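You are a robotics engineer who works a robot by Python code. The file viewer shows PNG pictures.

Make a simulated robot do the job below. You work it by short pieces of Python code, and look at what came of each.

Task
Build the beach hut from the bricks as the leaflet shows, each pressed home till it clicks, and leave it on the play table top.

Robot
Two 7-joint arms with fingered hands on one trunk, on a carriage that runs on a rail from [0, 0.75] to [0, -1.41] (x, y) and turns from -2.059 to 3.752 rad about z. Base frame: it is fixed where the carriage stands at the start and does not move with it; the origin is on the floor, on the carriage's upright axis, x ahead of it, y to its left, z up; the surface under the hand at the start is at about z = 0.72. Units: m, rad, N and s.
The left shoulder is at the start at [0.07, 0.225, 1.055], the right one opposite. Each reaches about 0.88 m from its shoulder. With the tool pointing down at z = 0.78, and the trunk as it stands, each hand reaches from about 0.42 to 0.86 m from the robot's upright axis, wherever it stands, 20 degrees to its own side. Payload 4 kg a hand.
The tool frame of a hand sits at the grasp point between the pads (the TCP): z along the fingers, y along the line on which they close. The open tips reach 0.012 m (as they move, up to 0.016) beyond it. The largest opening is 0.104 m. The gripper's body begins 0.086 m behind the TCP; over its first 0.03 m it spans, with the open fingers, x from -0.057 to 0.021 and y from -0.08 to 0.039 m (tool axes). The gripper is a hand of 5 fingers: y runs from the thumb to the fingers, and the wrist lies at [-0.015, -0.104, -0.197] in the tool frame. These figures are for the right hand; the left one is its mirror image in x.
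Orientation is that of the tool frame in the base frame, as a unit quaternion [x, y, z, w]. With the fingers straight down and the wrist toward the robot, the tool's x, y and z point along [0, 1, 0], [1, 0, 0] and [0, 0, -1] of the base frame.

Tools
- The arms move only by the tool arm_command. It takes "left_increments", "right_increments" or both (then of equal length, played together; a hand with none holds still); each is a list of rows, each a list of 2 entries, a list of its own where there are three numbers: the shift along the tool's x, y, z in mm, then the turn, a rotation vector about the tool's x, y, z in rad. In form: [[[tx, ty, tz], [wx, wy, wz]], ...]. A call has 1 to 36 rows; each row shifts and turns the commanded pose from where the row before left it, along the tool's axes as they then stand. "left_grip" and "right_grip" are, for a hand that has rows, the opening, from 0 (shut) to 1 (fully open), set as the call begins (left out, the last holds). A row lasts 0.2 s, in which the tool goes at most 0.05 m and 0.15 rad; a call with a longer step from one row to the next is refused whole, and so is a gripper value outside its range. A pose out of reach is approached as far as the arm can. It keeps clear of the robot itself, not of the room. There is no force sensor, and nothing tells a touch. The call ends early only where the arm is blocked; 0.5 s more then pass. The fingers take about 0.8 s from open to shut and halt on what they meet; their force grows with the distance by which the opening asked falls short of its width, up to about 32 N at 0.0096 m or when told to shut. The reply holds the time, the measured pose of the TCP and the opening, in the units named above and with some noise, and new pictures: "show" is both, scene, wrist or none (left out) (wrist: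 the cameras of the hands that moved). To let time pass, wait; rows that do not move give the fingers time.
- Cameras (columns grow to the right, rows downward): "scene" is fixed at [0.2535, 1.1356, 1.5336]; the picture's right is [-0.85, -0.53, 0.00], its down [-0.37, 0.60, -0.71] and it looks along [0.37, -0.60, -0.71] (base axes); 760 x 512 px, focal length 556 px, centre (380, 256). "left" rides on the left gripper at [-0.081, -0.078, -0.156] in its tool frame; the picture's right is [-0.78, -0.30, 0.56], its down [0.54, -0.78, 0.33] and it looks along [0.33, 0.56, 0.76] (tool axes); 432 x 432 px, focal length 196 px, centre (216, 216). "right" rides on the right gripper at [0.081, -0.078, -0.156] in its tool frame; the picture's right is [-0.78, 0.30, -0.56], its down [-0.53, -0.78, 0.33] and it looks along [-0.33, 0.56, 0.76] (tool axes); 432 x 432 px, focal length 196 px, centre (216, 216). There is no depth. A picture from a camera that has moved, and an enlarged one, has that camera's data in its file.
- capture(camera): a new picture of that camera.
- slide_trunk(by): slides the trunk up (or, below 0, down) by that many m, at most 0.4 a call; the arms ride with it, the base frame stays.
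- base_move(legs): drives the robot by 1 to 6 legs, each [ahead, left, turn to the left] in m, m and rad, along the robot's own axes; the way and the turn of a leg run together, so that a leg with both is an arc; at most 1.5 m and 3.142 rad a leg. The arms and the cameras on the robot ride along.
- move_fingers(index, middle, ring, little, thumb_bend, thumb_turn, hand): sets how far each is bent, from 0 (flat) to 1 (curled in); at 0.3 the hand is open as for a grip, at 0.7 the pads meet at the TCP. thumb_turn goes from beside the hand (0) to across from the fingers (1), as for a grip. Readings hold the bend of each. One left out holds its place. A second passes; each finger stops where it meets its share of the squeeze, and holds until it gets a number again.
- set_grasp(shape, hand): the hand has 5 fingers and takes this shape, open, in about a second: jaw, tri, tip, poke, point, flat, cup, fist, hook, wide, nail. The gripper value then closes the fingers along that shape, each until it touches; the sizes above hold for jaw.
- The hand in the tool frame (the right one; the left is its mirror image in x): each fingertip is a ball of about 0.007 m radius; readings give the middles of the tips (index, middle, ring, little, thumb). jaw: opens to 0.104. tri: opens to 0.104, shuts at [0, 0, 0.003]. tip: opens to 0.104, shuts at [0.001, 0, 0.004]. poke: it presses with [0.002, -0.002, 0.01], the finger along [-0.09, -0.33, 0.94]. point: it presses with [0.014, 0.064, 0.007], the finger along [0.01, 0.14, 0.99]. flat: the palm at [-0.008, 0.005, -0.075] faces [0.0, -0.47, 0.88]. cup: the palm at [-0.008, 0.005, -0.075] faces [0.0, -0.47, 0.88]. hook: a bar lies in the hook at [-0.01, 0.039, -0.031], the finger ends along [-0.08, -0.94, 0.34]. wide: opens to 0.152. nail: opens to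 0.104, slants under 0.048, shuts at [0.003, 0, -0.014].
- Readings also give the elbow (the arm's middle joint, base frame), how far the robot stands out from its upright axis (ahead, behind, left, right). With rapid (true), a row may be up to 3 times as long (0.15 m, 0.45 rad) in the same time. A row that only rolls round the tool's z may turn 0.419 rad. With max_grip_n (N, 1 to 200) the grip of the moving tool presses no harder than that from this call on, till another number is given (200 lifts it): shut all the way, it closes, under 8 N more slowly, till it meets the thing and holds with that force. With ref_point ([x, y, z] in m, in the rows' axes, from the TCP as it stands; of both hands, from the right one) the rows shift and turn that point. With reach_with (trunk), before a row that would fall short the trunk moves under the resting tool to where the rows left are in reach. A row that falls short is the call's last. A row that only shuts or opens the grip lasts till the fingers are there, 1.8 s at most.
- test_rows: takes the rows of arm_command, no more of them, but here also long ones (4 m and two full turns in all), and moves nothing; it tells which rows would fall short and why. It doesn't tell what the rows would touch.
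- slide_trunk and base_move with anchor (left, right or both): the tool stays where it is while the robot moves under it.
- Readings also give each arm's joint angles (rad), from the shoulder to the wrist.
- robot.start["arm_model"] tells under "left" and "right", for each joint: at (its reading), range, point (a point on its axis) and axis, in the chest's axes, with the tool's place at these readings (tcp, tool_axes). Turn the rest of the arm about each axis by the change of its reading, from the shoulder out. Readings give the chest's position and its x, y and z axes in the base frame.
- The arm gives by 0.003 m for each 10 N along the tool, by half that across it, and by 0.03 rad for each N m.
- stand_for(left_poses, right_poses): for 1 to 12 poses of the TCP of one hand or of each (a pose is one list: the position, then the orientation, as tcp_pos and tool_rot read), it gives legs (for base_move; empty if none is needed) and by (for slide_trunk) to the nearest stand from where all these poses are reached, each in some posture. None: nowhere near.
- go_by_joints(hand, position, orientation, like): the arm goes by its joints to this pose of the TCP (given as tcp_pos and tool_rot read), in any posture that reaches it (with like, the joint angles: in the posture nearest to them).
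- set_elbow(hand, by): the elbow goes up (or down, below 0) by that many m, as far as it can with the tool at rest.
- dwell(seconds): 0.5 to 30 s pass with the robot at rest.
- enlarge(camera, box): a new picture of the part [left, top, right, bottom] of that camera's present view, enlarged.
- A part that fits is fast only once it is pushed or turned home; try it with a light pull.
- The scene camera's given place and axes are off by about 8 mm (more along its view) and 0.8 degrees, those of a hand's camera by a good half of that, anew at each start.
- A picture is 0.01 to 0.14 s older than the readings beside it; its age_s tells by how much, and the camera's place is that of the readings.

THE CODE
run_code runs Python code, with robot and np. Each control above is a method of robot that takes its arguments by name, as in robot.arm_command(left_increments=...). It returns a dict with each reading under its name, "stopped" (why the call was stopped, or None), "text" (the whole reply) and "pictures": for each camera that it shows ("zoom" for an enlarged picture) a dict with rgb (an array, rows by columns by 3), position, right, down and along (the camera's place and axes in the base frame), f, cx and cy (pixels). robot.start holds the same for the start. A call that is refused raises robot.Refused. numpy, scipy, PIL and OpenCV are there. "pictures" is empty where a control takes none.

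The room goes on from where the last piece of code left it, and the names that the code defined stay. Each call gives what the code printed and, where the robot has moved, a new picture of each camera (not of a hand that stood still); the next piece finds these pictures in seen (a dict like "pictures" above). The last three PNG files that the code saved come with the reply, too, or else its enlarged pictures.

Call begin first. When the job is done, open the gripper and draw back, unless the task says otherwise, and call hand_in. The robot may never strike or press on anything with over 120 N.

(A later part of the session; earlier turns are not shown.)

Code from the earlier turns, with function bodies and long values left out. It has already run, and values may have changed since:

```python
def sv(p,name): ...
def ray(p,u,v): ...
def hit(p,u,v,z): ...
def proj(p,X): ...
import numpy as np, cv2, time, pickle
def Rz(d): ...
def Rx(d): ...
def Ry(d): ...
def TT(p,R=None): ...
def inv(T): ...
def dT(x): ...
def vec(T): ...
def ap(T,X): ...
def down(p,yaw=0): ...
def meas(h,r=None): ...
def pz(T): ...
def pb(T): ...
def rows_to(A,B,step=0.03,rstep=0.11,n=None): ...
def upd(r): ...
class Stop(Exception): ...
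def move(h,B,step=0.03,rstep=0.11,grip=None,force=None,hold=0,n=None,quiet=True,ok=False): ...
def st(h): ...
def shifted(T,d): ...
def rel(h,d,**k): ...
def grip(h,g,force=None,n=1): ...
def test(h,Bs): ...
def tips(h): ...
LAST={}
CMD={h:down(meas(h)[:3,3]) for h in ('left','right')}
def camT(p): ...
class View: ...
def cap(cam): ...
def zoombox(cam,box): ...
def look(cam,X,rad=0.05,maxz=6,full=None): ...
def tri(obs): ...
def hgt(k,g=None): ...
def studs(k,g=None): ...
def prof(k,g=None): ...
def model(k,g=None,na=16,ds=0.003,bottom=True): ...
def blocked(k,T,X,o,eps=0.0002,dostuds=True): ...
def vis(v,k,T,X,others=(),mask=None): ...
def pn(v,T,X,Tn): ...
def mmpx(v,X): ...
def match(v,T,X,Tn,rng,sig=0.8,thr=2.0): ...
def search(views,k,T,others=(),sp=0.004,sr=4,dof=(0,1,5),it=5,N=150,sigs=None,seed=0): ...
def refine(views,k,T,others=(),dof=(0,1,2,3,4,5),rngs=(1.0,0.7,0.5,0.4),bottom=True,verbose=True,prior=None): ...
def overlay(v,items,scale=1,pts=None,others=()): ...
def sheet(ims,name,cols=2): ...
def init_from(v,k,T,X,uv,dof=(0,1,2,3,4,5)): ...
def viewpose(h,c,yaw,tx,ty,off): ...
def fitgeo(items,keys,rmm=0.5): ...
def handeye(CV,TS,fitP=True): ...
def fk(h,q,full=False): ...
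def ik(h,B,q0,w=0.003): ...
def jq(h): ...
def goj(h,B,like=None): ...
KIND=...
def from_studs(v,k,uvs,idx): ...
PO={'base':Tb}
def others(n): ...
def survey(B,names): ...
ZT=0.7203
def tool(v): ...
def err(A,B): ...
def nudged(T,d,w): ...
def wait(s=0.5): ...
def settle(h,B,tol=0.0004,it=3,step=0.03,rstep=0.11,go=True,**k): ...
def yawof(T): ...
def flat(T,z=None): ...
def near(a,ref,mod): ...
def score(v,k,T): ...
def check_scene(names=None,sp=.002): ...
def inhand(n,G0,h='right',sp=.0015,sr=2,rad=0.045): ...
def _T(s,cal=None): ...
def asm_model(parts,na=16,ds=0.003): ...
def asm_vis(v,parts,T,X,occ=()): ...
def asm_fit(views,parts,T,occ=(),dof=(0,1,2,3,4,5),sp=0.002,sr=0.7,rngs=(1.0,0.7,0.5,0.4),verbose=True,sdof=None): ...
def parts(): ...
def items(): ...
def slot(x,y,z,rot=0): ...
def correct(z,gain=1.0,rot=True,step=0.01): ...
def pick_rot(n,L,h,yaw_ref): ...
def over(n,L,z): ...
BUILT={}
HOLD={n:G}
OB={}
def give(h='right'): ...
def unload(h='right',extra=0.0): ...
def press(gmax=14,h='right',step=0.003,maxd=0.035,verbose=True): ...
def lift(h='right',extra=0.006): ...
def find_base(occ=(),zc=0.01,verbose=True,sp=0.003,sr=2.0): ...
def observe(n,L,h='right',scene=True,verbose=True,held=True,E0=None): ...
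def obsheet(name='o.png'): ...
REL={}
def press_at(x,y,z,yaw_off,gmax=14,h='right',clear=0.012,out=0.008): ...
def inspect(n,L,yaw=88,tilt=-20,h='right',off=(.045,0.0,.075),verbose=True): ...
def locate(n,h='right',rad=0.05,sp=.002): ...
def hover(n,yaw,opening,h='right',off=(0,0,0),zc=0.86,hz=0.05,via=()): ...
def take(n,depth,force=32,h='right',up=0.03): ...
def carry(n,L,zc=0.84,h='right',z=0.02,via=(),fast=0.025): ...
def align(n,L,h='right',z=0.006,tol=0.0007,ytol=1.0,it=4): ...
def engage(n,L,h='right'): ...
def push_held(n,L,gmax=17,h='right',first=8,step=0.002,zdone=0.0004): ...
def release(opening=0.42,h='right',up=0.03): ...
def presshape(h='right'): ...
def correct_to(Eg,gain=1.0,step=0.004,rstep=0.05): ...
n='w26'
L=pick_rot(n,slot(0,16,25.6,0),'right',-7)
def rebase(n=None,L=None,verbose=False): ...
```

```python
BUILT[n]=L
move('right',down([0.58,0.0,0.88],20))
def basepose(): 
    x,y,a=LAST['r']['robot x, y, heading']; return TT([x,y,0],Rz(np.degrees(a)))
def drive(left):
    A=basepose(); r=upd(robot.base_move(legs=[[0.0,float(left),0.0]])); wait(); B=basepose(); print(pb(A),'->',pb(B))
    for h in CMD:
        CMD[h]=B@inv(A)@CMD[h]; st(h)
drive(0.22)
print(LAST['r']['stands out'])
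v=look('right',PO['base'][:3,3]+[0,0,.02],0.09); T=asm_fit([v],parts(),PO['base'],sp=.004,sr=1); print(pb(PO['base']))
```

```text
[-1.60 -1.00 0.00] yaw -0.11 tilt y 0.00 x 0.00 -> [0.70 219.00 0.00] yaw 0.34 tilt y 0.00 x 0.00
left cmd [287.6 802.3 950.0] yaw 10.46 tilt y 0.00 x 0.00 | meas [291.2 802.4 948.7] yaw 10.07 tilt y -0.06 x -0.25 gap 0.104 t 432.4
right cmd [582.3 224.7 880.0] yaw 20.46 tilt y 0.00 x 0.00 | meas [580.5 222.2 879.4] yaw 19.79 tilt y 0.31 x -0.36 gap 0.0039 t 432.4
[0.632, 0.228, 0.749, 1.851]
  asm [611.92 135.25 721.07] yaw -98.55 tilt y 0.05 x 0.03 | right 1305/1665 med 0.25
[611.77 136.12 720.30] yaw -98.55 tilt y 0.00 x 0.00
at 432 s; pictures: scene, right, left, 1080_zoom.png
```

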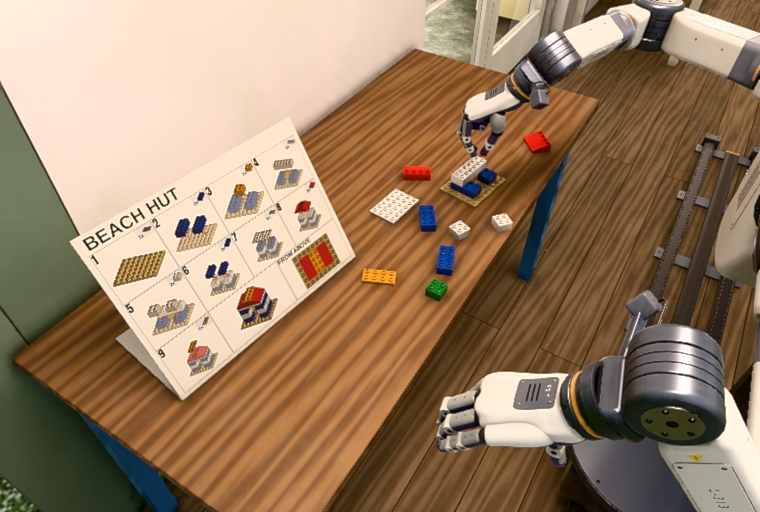

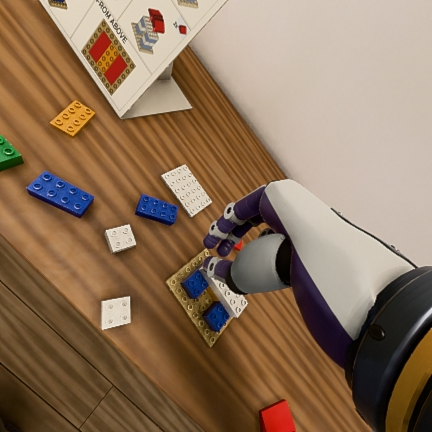

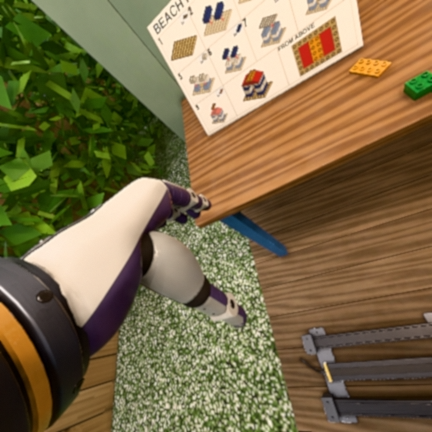

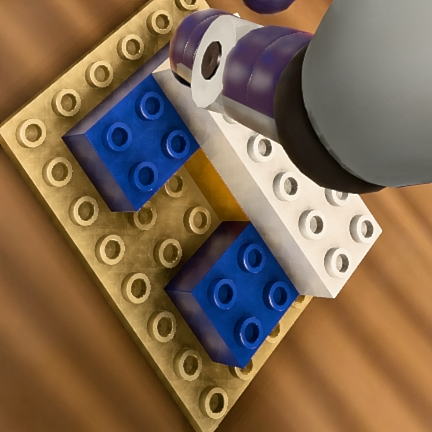

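```python
for h in CMD: CMD[h]=meas(h)
def hover(n,yaw,opening,h='right',off=(0,0),zc=0.86,hz=0.05,via=()):
    "hover over brick n; off is where the brick's middle is to be in the tool's x, y"
    def tgt(T): return down([T[0,3],T[1,3],T[2,3]+hz],near(yawof(T),yaw,90))@TT([-off[0],-off[1],0])
    B=tgt(PO[n]); C=CMD[h]; up=shifted(C,[0,0,max(0,zc-C[2,3])]); W=[up]+list(via)+[shifted(B,[0,0,zc-B[2,3]]),B]
    tx=test(h,W)
    if 'every row' not in tx: raise Stop(tx)
    move(h,W[0],step=0.025); move(h,W[1:-1],grip=opening,step=0.035); move(h,W[-1],step=0.02,hold=1); wait(); st(h)
    for i in range(2):
        v,T=locate(n,h)
        if LAST['frac']<0.55: sheet([overlay(v,[(KIND[n],T)])],'o.png'); raise Stop('brick not where expected')
        d,w=err(tool(v),tgt(T)); print('  in tool',pb(inv(tool(v))@T))
        if np.linalg.norm(d[:2])<0.001 and np.linalg.norm(w)<0.012 or i==1: break
        move(h,nudged(CMD[h],d,w),hold=1); wait()
    PO[n]=flat(T,ZT); OB['pick']=(v,T,tgt(T)); return v,T
n='w22a'
hover(n,68,0.48,zc=0.83,off=(-0.001,0)); take(n,0.0165,force=12)
```

```text
right cmd [566.1 300.9 770.3] yaw 67.79 tilt y 0.00 x 0.00 | meas [565.1 300.6 770.9] yaw 67.74 tilt y -0.29 x -0.29 gap 0.048 t 437.5
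  asm [567.12 299.80 721.01] yaw 157.70 tilt y 0.00 x 0.00 | right 180/206 med 0.32
  in tool [-1.32 -1.06 51.35] yaw -0.08 tilt y 0.28 x -179.66
  asm [566.96 300.29 720.26] yaw 157.85 tilt y 0.00 x 0.00 | right 180/206 med 0.29
  before [-0.88 0.25 17.08] yaw -0.15 tilt y -0.04 x 179.85 give 0.7
right cmd [566.3 300.0 765.5] yaw 67.87 tilt y 0.34 x 0.28 | meas [566.6 299.4 767.1] yaw 67.85 tilt y 0.16 x 0.20 gap 0.0259 t 443.2
  tips [  9.9  21.3   3.4  -9.4  21.6   3.7  -0.1 -20.6   3.1]
  fit (2, 2, 'b') [566.23 299.28 752.27] yaw 157.53 tilt y 1.74 x 1.21 | right 174/206 med 0.28
in tool [-1.29 -1.26 16.19] yaw 0.21 tilt y -1.74 x -178.97
at 443 s; pictures: scene, right, o.png
```

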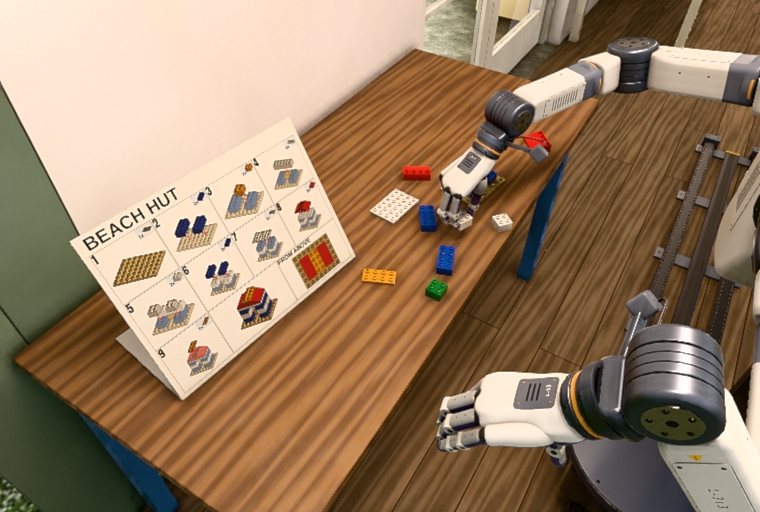

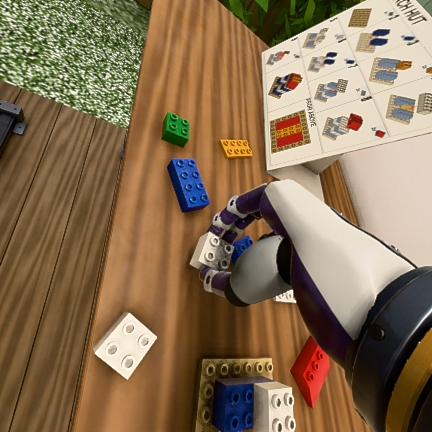

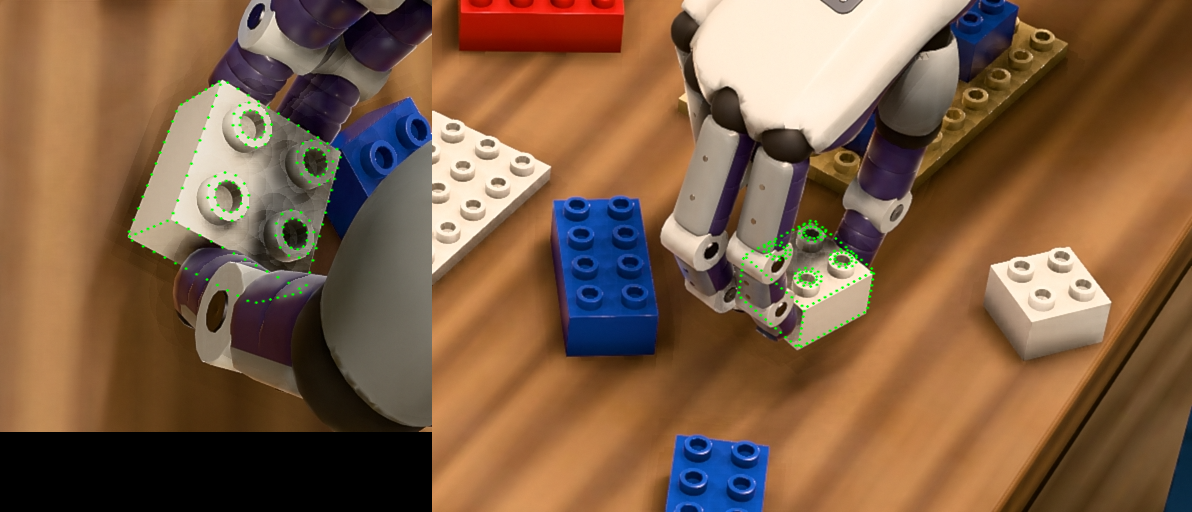

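```python
def approach_beside(n,L,d,zhi=0.03,zlo=0.008,zc=0.82,h='right'):
    "come down offset by d (plate frame, m) and then slide in"
    Lo=TT(d)@L
    carry(n,Lo,z=zhi,zc=zc,h=h)
    correct(0.022,gain=1.0); observe(n,Lo,h,verbose=False)
    correct(zlo,gain=0.7,step=0.005); E=observe(n,Lo,h,verbose=False)
    if E[2,3]>zlo+0.002: raise Stop('caught')
    OB['L']=L
    for i in range(4):
        correct(0.0058,gain=0.8 if i==0 else 0.6,step=0.002); E=observe(n,L,h,verbose=False)
        if np.linalg.norm(E[:2,3])<0.0006 and abs(yawof(E))<1.0 and abs(E[2,3]-0.0058)<0.0015: return True
    return False
L=pick_rot(n,slot(-32,-16,25.6,0),'right',82)
ok=approach_beside(n,L,[0,-0.003,0]); print(ok); obsheet()
```

```text
right cmd [597.1 171.7 792.1] yaw 81.66 tilt y -1.04 x 1.74 | meas [596.3 172.5 794.2] yaw 81.38 tilt y -1.25 x 1.70 gap 0.0263 t 446.8
  q [ 1.316  0.522 -1.347  1.36   1.772 -1.096 -0.702]
  scene base [611.79 136.05 720.30] yaw -98.60 tilt y 0.00 x 0.00 frac 0.70
  asm [611.42 136.03 721.20] yaw -98.56 tilt y -0.15 x -0.22 | right 1223/1466 med 0.26; right 305/512 med 0.31
  fit (2, 2, 'b') [596.36 170.94 777.52] yaw 171.34 tilt y -0.61 x -0.46 | right 169/206 med 0.32; scene 106/201 med 0.40
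  hand only [1.36 -0.39 31.33] yaw -0.02 tilt y -0.62 x -0.59
ERR [1.48 -0.19 31.62] yaw -0.05 tilt y -0.61 x -0.46 corners [31.6 31.9 31.7 31.3] | hold [-1.01 -1.83 15.87] yaw -0.00 tilt y -0.85 x -179.13
ERR [0.30 0.26 22.31] yaw -1.15 tilt y -0.20 x -0.00 corners [22.3 22.4 22.4 22.3] | hold [-0.56 -1.90 15.85] yaw 1.24 tilt y -0.83 x -179.20
ERR [-0.23 0.18 7.90] yaw -0.15 tilt y 0.20 x -0.31 corners [8.  7.9 7.8 7.9] | hold [-0.58 -1.93 15.81] yaw 1.35 tilt y -0.89 x -179.21
ERR [0.45 -0.11 5.51] yaw 0.61 tilt y -0.27 x 0.22 corners [5.4 5.5 5.6 5.5] | hold [-0.76 -2.06 15.73] yaw 0.58 tilt y -0.71 x -178.98
True
at 451 s; pictures: scene, right, o.png
```

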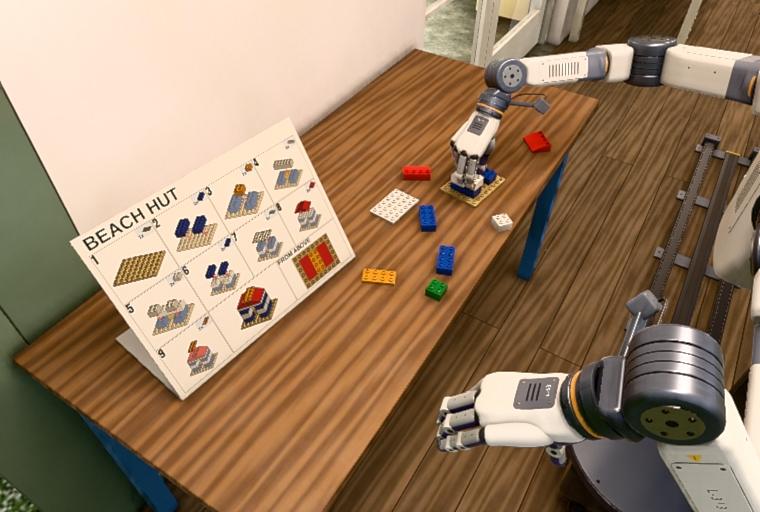

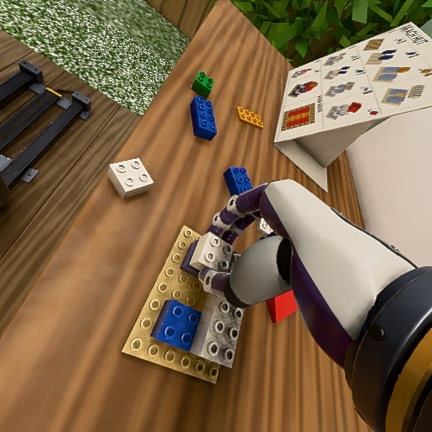

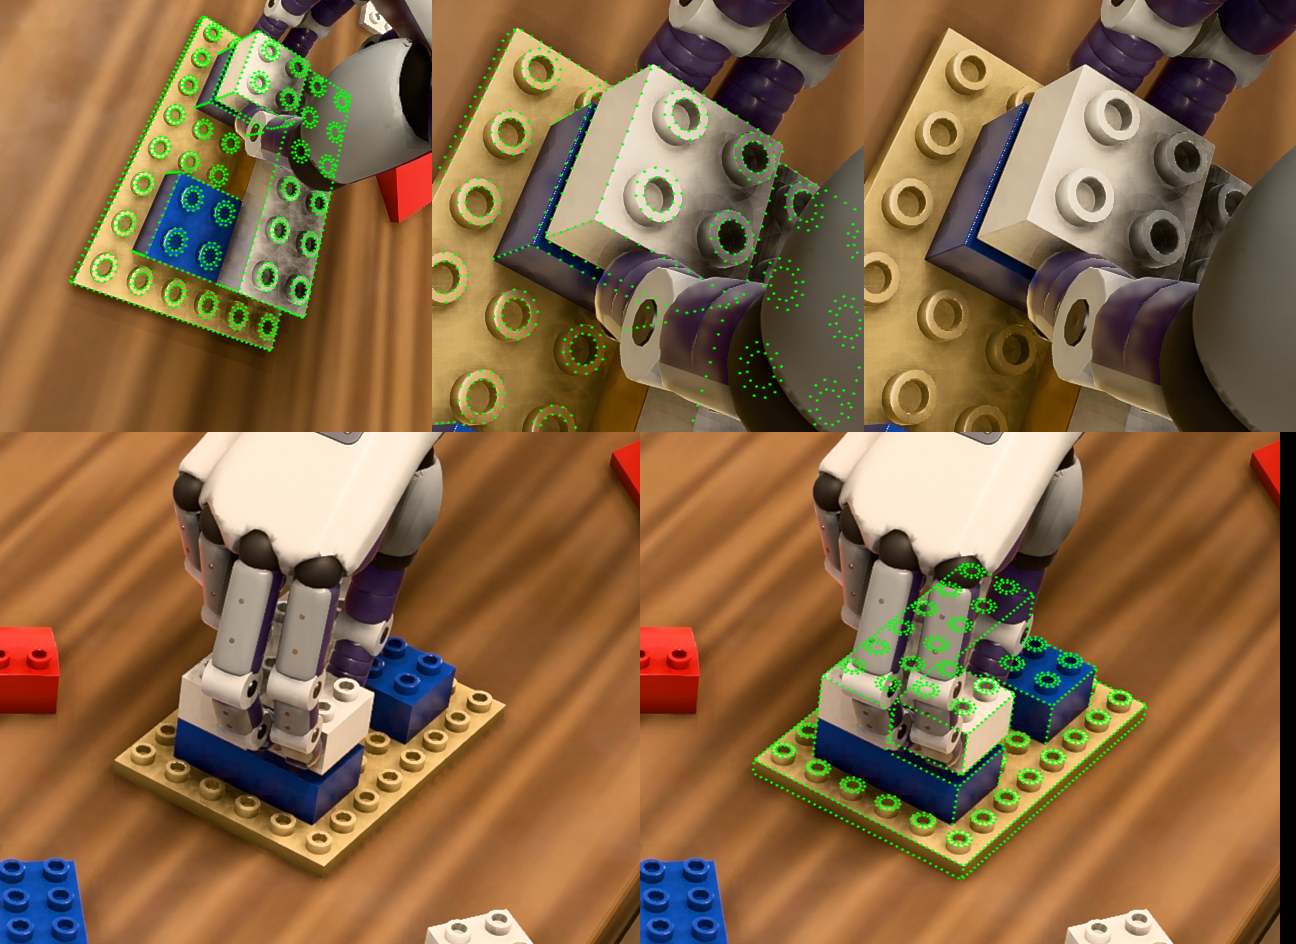

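```python
def push_held(n,L,gmax=17,h='right',first=8,step=0.002,zdone=0.0004,slip=0.0035):
    z0=HOLD[n][2,3]; press(first,h,maxd=first*1e-3+0.004)
    for i in range(10):
        wait(); E=observe(n,L,h,verbose=False); print('   give %.1f'%give(h))
        if E[2,3]<zdone or give(h)>gmax: break
        if z0-HOLD[n][2,3]>slip: print('sliding'); break
        if np.linalg.norm(E[:2,3])>0.0008 or abs(yawof(E))>1.2: unload(h); raise Stop('off the studs')
        rel(h,[0,0,-step],step=0.0015,hold=1)
    return E
ok=engage(n,L); print(ok)
if ok:
    grip('right',0,force=20); push_held(n,L,first=6,gmax=11)
obsheet()
```

```text
ERR [-0.05 0.18 3.38] yaw -0.01 tilt y 0.17 x 0.28 corners [3.3 3.3 3.4 3.5] | hold [-0.85 -2.24 15.37] yaw 0.89 tilt y -1.17 x -178.90
  give 4.2
True
  press z/give: 763.6/4.3 763.3/6.0
ERR [-0.10 0.15 2.91] yaw -0.11 tilt y -0.24 x -0.62 corners [3.  3.2 2.8 2.7] | hold [-0.88 -2.34 14.78] yaw 1.00 tilt y -0.72 x -179.76
   give 5.9
ERR [-0.08 0.11 0.70] yaw 0.05 tilt y -0.84 x -0.75 corners [0.7 1.1 0.7 0.3] | hold [-0.63 -2.22 14.98] yaw 0.74 tilt y 0.36 x 179.92
   give 6.1
ERR [-0.06 0.06 0.07] yaw 0.06 tilt y 0.16 x -0.23 corners [ 0.2  0.1 -0.   0.1] | hold [-0.79 -2.28 14.90] yaw 0.70 tilt y -0.59 x -179.58
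   give 8.8
at 457 s; pictures: scene, right, o.png
```

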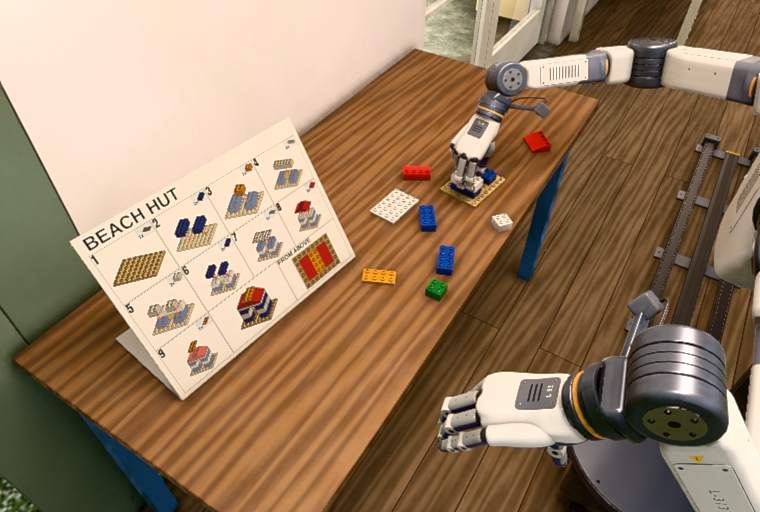

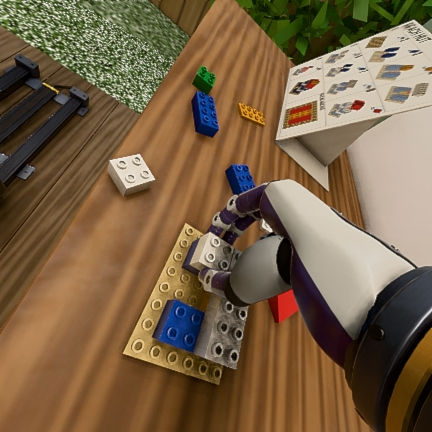

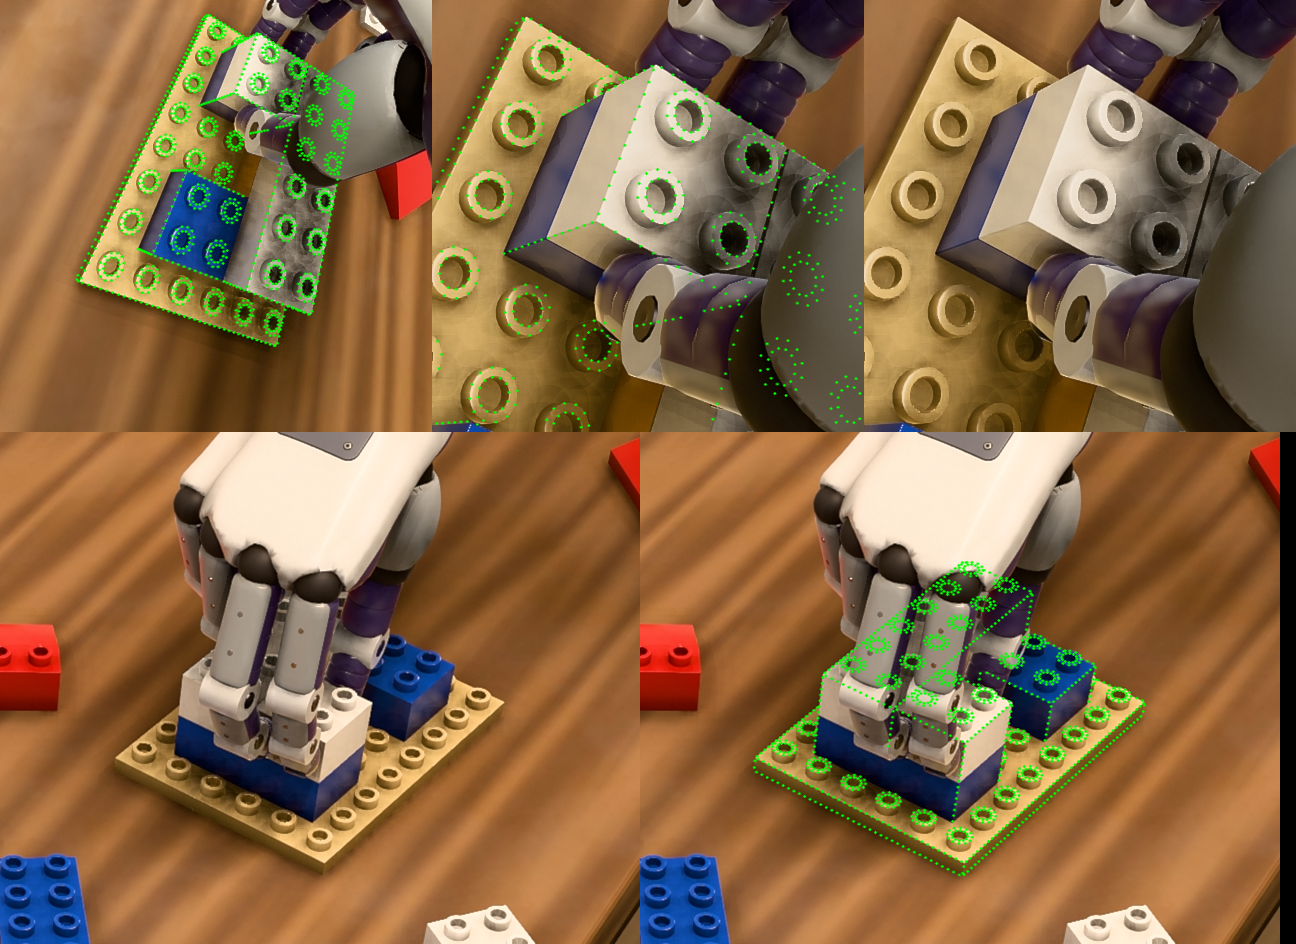

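```python
CMD['right']=shifted(CMD['right'],[-0.0005,0,0.0014])
press(11); release(0.44,up=0.035); wait()
observe(n,L,held=False,E0=np.eye(4),verbose=False); BUILT[n]=L
n='w22b'
hover(n,51,0.5,zc=0.82,off=(-0.003,0)); take(n,0.0165,force=12)
```

```text
press z/give: 761.6/9.9 760.6/10.3 760.3/11.0 759.9/11.6
ERR [0.07 0.10 -0.04] yaw 0.14 tilt y 0.16 x 0.06 corners [-0.  -0.1 -0.1  0. ] 
right cmd [498.6 231.8 770.3] yaw 50.83 tilt y 0.00 x 0.00 | meas [497.8 232.1 769.5] yaw 50.85 tilt y -0.32 x 0.12 gap 0.0509 t 468.2
  asm [501.63 228.55 721.28] yaw -129.06 tilt y 0.00 x 0.00 | right 182/206 med 0.35
  in tool [-4.17 -1.38 49.61] yaw -90.06 tilt y 0.26 x 179.77
  asm [501.33 229.81 721.60] yaw -129.03 tilt y 0.00 x 0.00 | right 191/206 med 0.29
  in tool [-2.69 0.83 50.69] yaw -90.08 tilt y -0.23 x -179.86
  asm [501.45 228.26 721.22] yaw -129.02 tilt y 0.00 x 0.00 | right 175/206 med 0.29
  before [-2.78 -0.10 16.36] yaw -90.13 tilt y 0.11 x 179.91 give 0.9
right cmd [498.9 230.8 766.5] yaw 50.96 tilt y 0.03 x 0.09 | meas [499.5 230.7 766.9] yaw 50.85 tilt y -0.11 x 0.04 gap 0.0279 t 474.9
  tips [  9.   19.9   4.9  -9.2  20.1   3.   -0.2 -22.1   3. ]
  fit (2, 2, 'b') [500.60 227.50 751.08] yaw -129.93 tilt y -0.66 x 1.46 | right 179/206 med 0.32
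in tool [-3.20 -1.72 15.53] yaw -89.27 tilt y 0.88 x -178.68
at 475 s; pictures: scene, right, o.png
```

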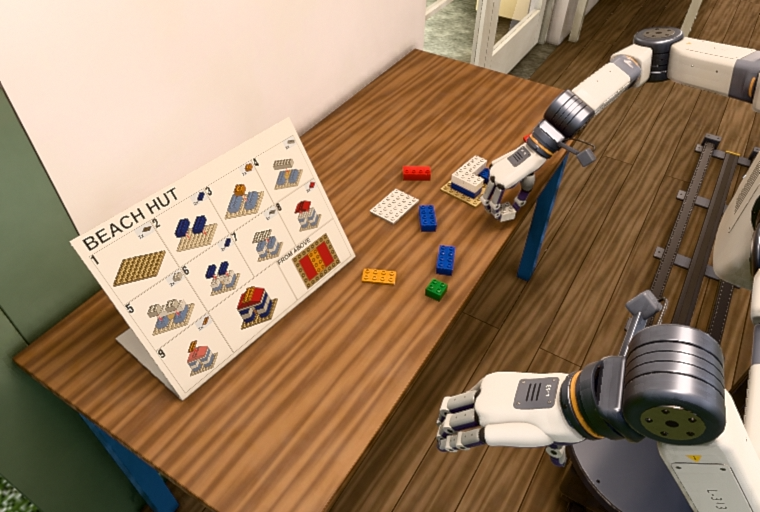

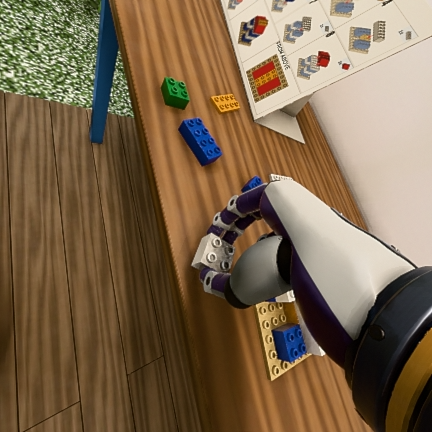

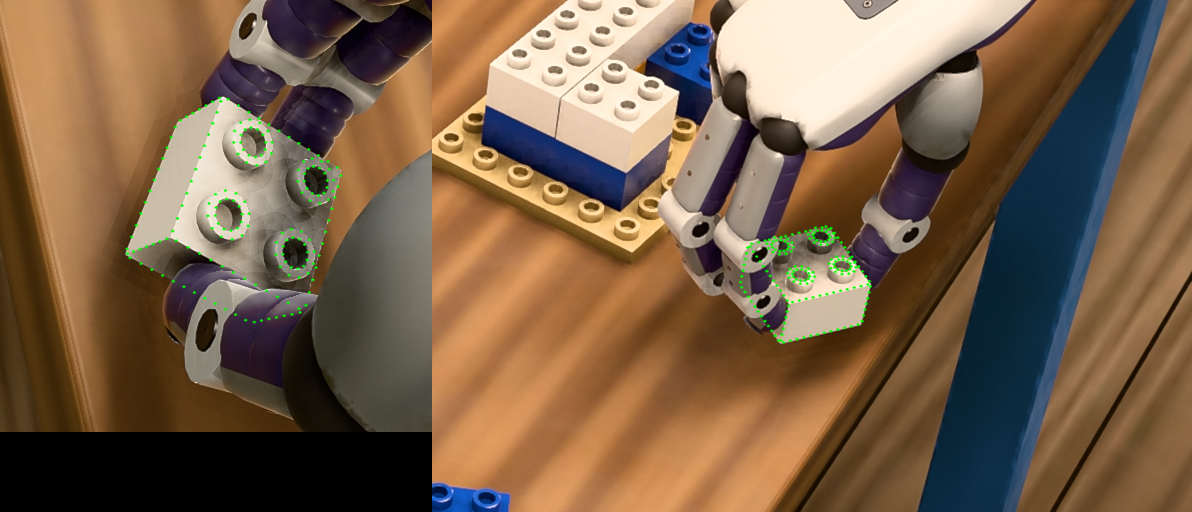

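```python
L=pick_rot(n,slot(32,-16,25.6,0),'right',82)
ok=approach_beside(n,L,[0,-0.003,0]); print(ok)
if ok:
    ok=engage(n,L); print(ok)
    if ok:
        grip('right',0,force=20); push_held(n,L,first=6,gmax=11)
obsheet()
```

```text
right cmd [585.1 108.8 791.5] yaw 82.65 tilt y -0.90 x 1.30 | meas [584.4 108.0 789.9] yaw 82.53 tilt y -1.30 x 1.23 gap 0.0274 t 478.7
  q [ 1.321  0.679 -1.377  1.435  1.857 -1.1   -0.813]
  scene base [611.07 135.97 720.30] yaw -97.95 tilt y 0.00 x 0.00 frac 0.79
  asm [610.78 135.36 719.82] yaw -97.94 tilt y -0.00 x -0.05 | right 986/1424 med 0.31; right 551/913 med 0.39
  fit (2, 2, 'b') [586.68 106.73 775.04] yaw -97.44 tilt y -0.62 x -1.07 | right 171/206 med 0.32; scene 110/200 med 0.51
  hand only [-0.02 -0.88 28.64] yaw 0.60 tilt y -0.41 x -1.11
ERR [0.33 -1.12 29.14] yaw 0.51 tilt y -0.62 x -1.07 corners [29.3 29.6 29.  28.7] | hold [-2.74 -2.48 15.05] yaw -89.99 tilt y 1.84 x -179.93
ERR [0.11 -0.03 22.32] yaw 0.53 tilt y -0.30 x -0.07 corners [22.3 22.4 22.4 22.2] | hold [-2.80 -2.40 15.17] yaw -90.02 tilt y 1.78 x -179.96
ERR [-0.10 -0.42 7.72] yaw -1.44 tilt y 0.97 x 1.03 corners [7.7 7.2 7.7 8.3] | hold [-2.33 -2.77 15.39] yaw -88.55 tilt y 0.51 x -178.85
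ERR [0.15 -1.07 5.85] yaw 0.06 tilt y -0.45 x 0.43 corners [5.6 5.9 6.1 5.8] | hold [-2.38 -2.91 14.97] yaw -88.84 tilt y 1.53 x -178.86
ERR [-0.14 0.09 5.75] yaw 1.27 tilt y 0.01 x 0.22 corners [5.7 5.7 5.8 5.8] | hold [-2.88 -2.94 14.95] yaw -90.30 tilt y 1.53 x -178.87
ERR [-0.12 -0.31 5.86] yaw -0.28 tilt y -0.28 x -0.28 corners [5.9 6.  5.9 5.7] | hold [-2.75 -2.94 15.02] yaw -89.92 tilt y 1.48 x -178.92
True
ERR [-0.64 0.59 2.15] yaw 0.21 tilt y 0.29 x 0.23 corners [2.2 2.  2.1 2.3] | hold [-3.12 -2.38 15.72] yaw -89.67 tilt y 1.31 x -178.89
  give 1.1
False
at 486 s; pictures: scene, right, o.png
```

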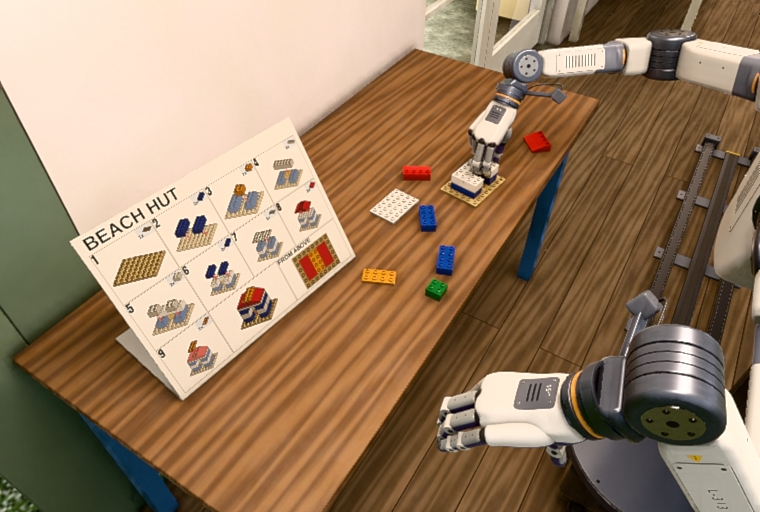

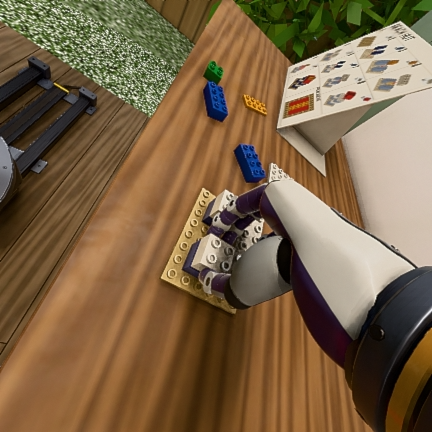

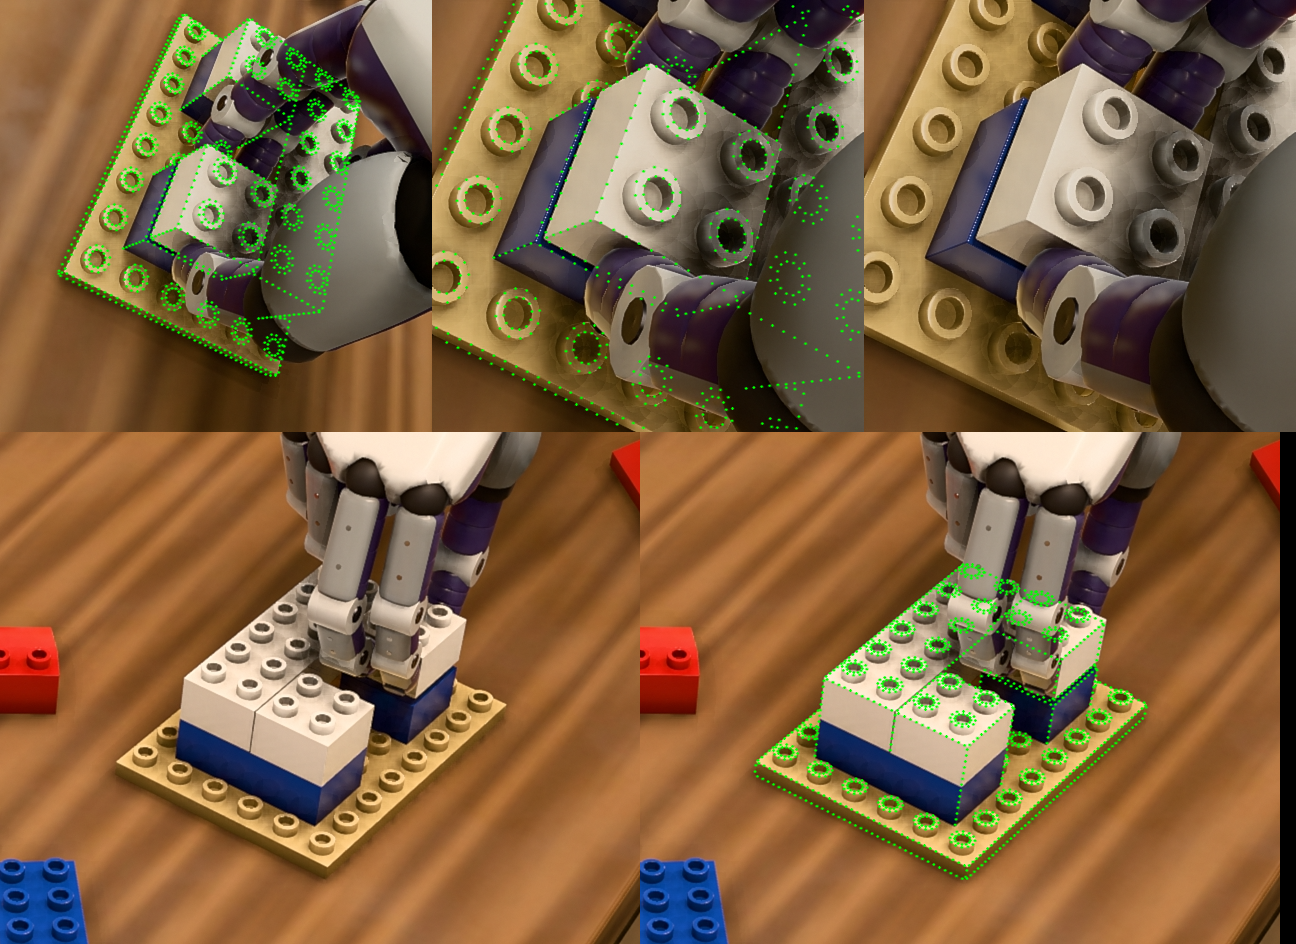

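```python
HOLD[n]=inv(OB['adj']@tool(OB['vb']))@PO['base']@L@TT([0,0,0.0034])
E=observe(n,L)
if np.linalg.norm(E[:2,3])<0.0005:
    grip('right',0,force=20); push_held(n,L,first=6,gmax=11)
obsheet()
```

```text
scene base [611.21 136.11 720.30] yaw -97.97 tilt y 0.00 x 0.00 frac 0.77
  asm [612.86 135.33 721.24] yaw -98.04 tilt y -0.17 x 0.04 | right 884/1469 med 0.37; right 399/721 med 0.43
  fit (2, 2, 'b') [591.04 106.54 749.10] yaw -98.02 tilt y -0.15 x 0.27 | right 171/203 med 0.26; scene 101/196 med 0.39
  hand only [-0.29 0.38 2.66] yaw 0.05 tilt y 0.06 x 0.23
ERR [0.09 0.12 3.20] yaw -0.05 tilt y -0.15 x 0.27 corners [3.1 3.2 3.3 3.2] | hold [-2.63 -3.06 14.70] yaw -89.42 tilt y 1.71 x -178.79
  press z/give: 763.9/3.6 764.2/6.6
ERR [0.12 0.14 2.79] yaw -0.08 tilt y 0.77 x 0.00 corners [3.  2.6 2.6 3. ] | hold [-2.50 -3.37 14.06] yaw -89.45 tilt y 0.85 x -179.25
   give 6.6
ERR [0.04 0.15 0.83] yaw -0.13 tilt y 1.10 x 0.60 corners [1.  0.4 0.7 1.3] | hold [-2.66 -3.29 14.06] yaw -89.47 tilt y 0.52 x -178.73
   give 5.9
ERR [0.06 0.09 0.23] yaw -0.12 tilt y 0.78 x 0.19 corners [ 0.4 -0.   0.1  0.5] | hold [-2.55 -3.35 13.92] yaw -89.49 tilt y 0.83 x -179.14
   give 7.5
at 491 s; pictures: scene, right, o.png
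```

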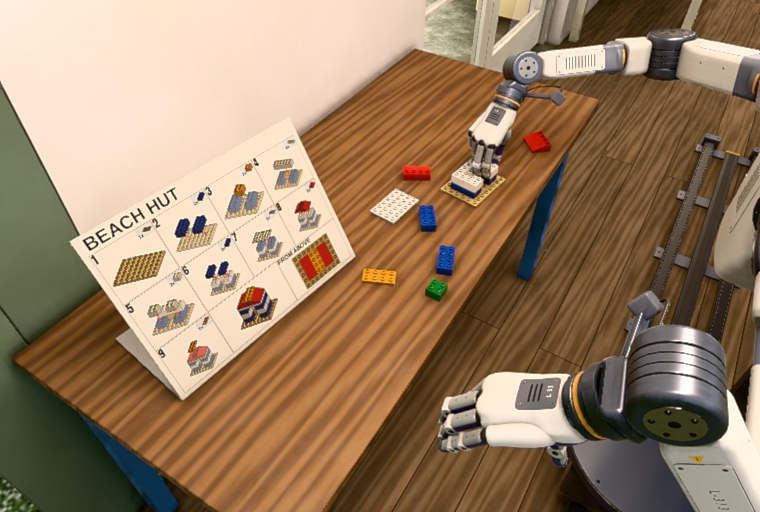

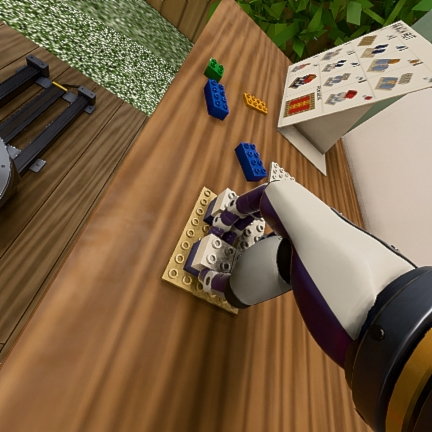

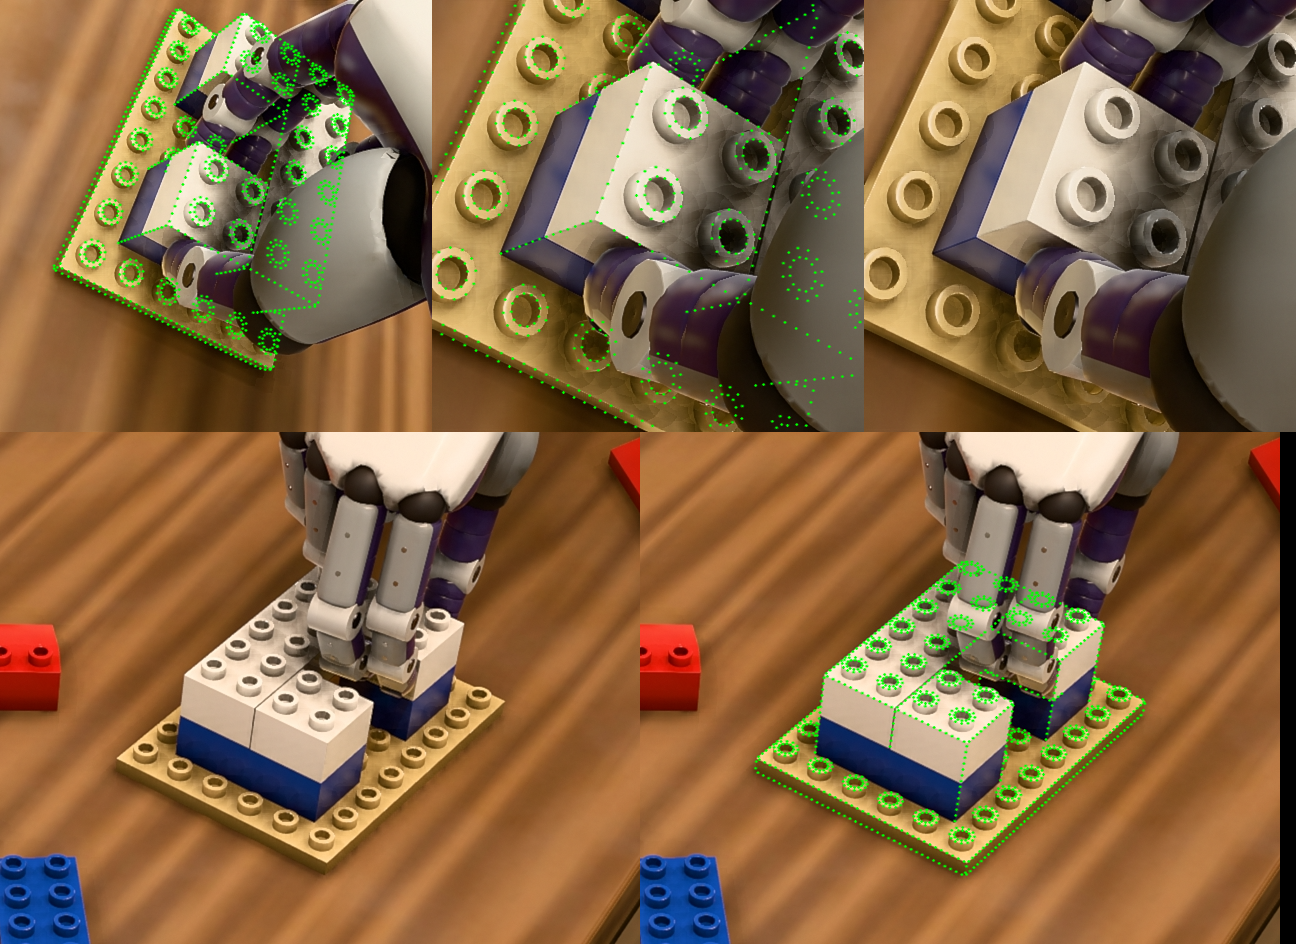

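```python
press(11,maxd=0.006); release(0.42,up=0.035); presshape(); REL[n]=np.eye(4); rebase(n,L)
press_at(32,-16,25.6+19.2+3.5,90,gmax=12,out=0.012); rebase(n,L)
press_at(32,16,25.6+19.2+3.5,90,gmax=15,out=0.03)
inspect(n,L,yaw=60,tilt=-15); BUILT[n]=L
for m in('w26','w22a','blueA','blueB'):
    print(m,end=' '); observe(m,BUILT[m],held=False,E0=np.eye(4),verbose=False)
obsheet()
```

```text
press z/give: 760.3/9.7 759.9/10.9 759.3/11.3
  press z/give: 781.2/-0.6 779.5/0.7 777.1/1.3 777.4/4.6 777.0/7.2 776.6/9.8 776.7/12.4
  press z/give: 780.9/0.8 780.1/3.0 779.4/5.3 779.0/7.9 779.1/11.0 778.6/13.5 778.7/15.4
  scene base [613.09 145.23 720.30] yaw -98.85 tilt y 0.00 x 0.00 frac 0.78
  asm [612.00 146.11 721.64] yaw -98.80 tilt y -0.03 x -0.10 | right 1324/1485 med 0.30; right 677/801 med 0.38
  fit (2, 2, 'b') [592.24 116.12 745.74] yaw -98.92 tilt y -0.22 x -0.06 | right 168/186 med 0.30; scene 137/181 med 0.34
  hand only [-0.41 0.26 -0.67] yaw -0.15 tilt y -0.02 x 0.33
ERR [-0.03 -0.12 -0.16] yaw -0.07 tilt y -0.22 x -0.06 corners [-0.2 -0.1 -0.1 -0.2] 
w26 ERR [0.06 -0.06 0.10] yaw 0.06 tilt y -0.09 x 0.38 corners [-0.1  0.1  0.3  0.1] 
w22a ERR [0.13 0.06 -0.08] yaw 0.23 tilt y -0.12 x 0.06 corners [-0.1 -0.1 -0.  -0.1] 
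blueA ERR [0.22 0.48 -0.27] yaw 0.16 tilt y -0.65 x 0.42 corners [-0.7 -0.   0.2 -0.5] 
blueB ERR [0.02 0.15 0.60] yaw -0.03 tilt y -0.09 x 0.44 corners [0.4 0.5 0.8 0.7]
at 526 s; pictures: scene, right, o.png
```

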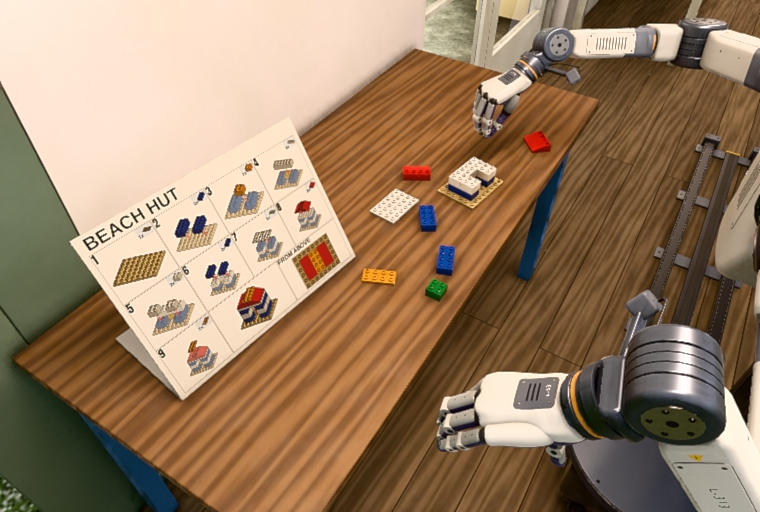

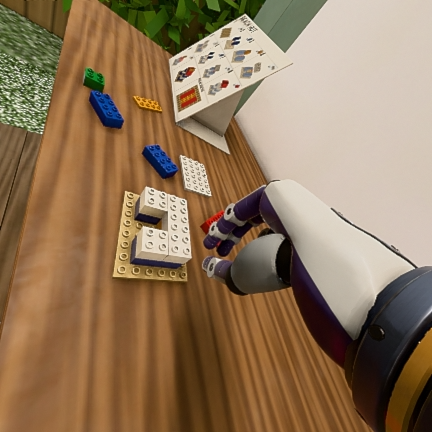

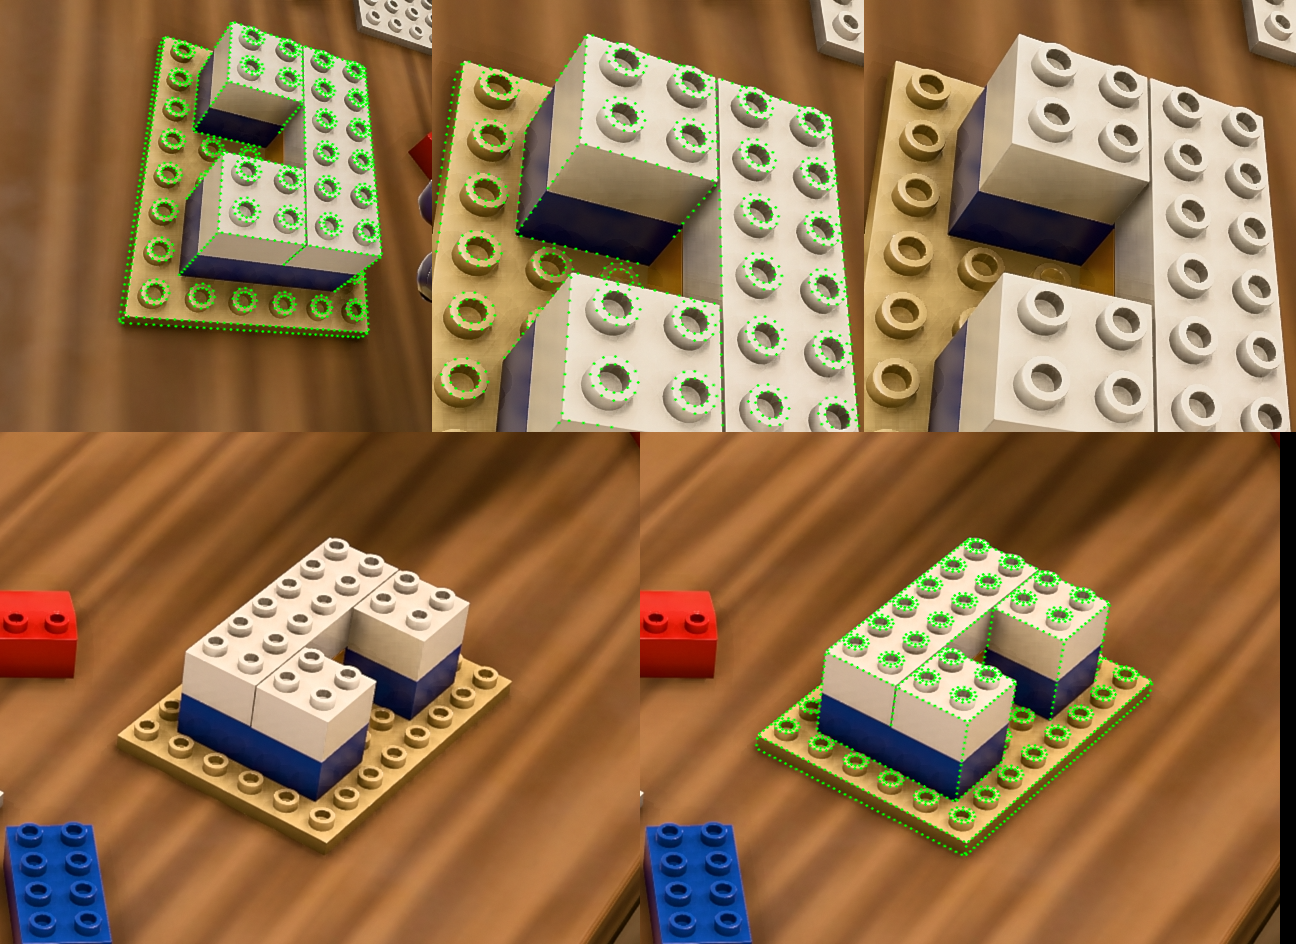

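```python
n='blueC'
hover(n,34,0.48,zc=0.84); take(n,0.018,force=16,up=0.04)
L=pick_rot(n,slot(-32,0,44.8,90),'right',82)
carry(n,L,z=0.022,zc=0.83); ok=align(n,L); print(ok); obsheet('o2.png')
```

```text
right cmd [642.3 301.4 770.3] yaw 34.10 tilt y 0.00 x 0.00 | meas [640.8 302.1 771.7] yaw 34.31 tilt y -0.26 x 0.01 gap 0.0479 t 530.5
  asm [641.82 302.47 720.66] yaw 124.24 tilt y 0.00 x 0.00 | right 344/367 med 0.27
  in tool [-0.46 -0.44 50.44] yaw 0.09 tilt y 0.09 x -179.95
  asm [642.52 301.47 720.79] yaw 124.29 tilt y 0.00 x 0.00 | right 282/367 med 0.31
  before [-0.56 -0.57 17.30] yaw 0.03 tilt y 0.21 x -179.86 give -0.4
right cmd [642.3 300.7 778.4] yaw 34.02 tilt y 0.05 x 0.09 | meas [641.6 302.2 780.2] yaw 34.31 tilt y -0.26 x 0.01 gap 0.0248 t 536.3
  tips [  8.7  18.9   3.8  -9.5  18.5   3.9   0.  -22.8   3.3]
  fit (4, 2, 'b') [639.37 299.99 762.78] yaw 122.77 tilt y 0.88 x -0.06 | right 272/367 med 0.28
in tool [-0.91 -2.81 17.22] yaw 1.40 tilt y -0.71 x -179.94
right cmd [617.6 179.8 804.3] yaw 82.53 tilt y -0.08 x 0.70 | meas [616.9 180.2 803.9] yaw 82.54 tilt y -0.28 x 0.94 gap 0.0247 t 540.7
  q [ 1.353  0.452 -1.358  1.248  1.791 -1.129 -0.757]
  scene base [613.03 145.21 720.30] yaw -98.91 tilt y 0.00 x 0.00 frac 0.79
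  asm [612.94 144.92 721.55] yaw -98.94 tilt y -0.10 x -0.20 | right 1279/1416 med 0.21; right 316/398 med 0.46
  fit (4, 2, 'b') [616.09 177.90 786.85] yaw 171.79 tilt y -0.51 x -0.10 | right 256/367 med 0.30; scene 178/356 med 0.62
  hand only [1.74 -0.99 21.28] yaw 0.62 tilt y -0.23 x -0.06
ERR [2.05 -0.77 21.75] yaw 0.70 tilt y -0.51 x -0.10 corners [21.5 22.1 22.  21.4] | hold [-0.41 -3.02 16.80] yaw 0.77 tilt y -0.17 x -179.79
ERR [-0.69 -0.01 8.67] yaw 0.19 tilt y 0.18 x -0.26 corners [8.9 8.6 8.5 8.7] | hold [-0.42 -2.93 16.83] yaw 0.79 tilt y -0.18 x -179.98
ERR [-0.57 0.03 6.62] yaw 0.21 tilt y 0.02 x -0.17 corners [6.7 6.7 6.6 6.6] | hold [-0.34 -2.97 16.83] yaw 0.76 tilt y -0.03 x -179.91
True
at 543 s; pictures: scene, right, o.png, o2.png
```

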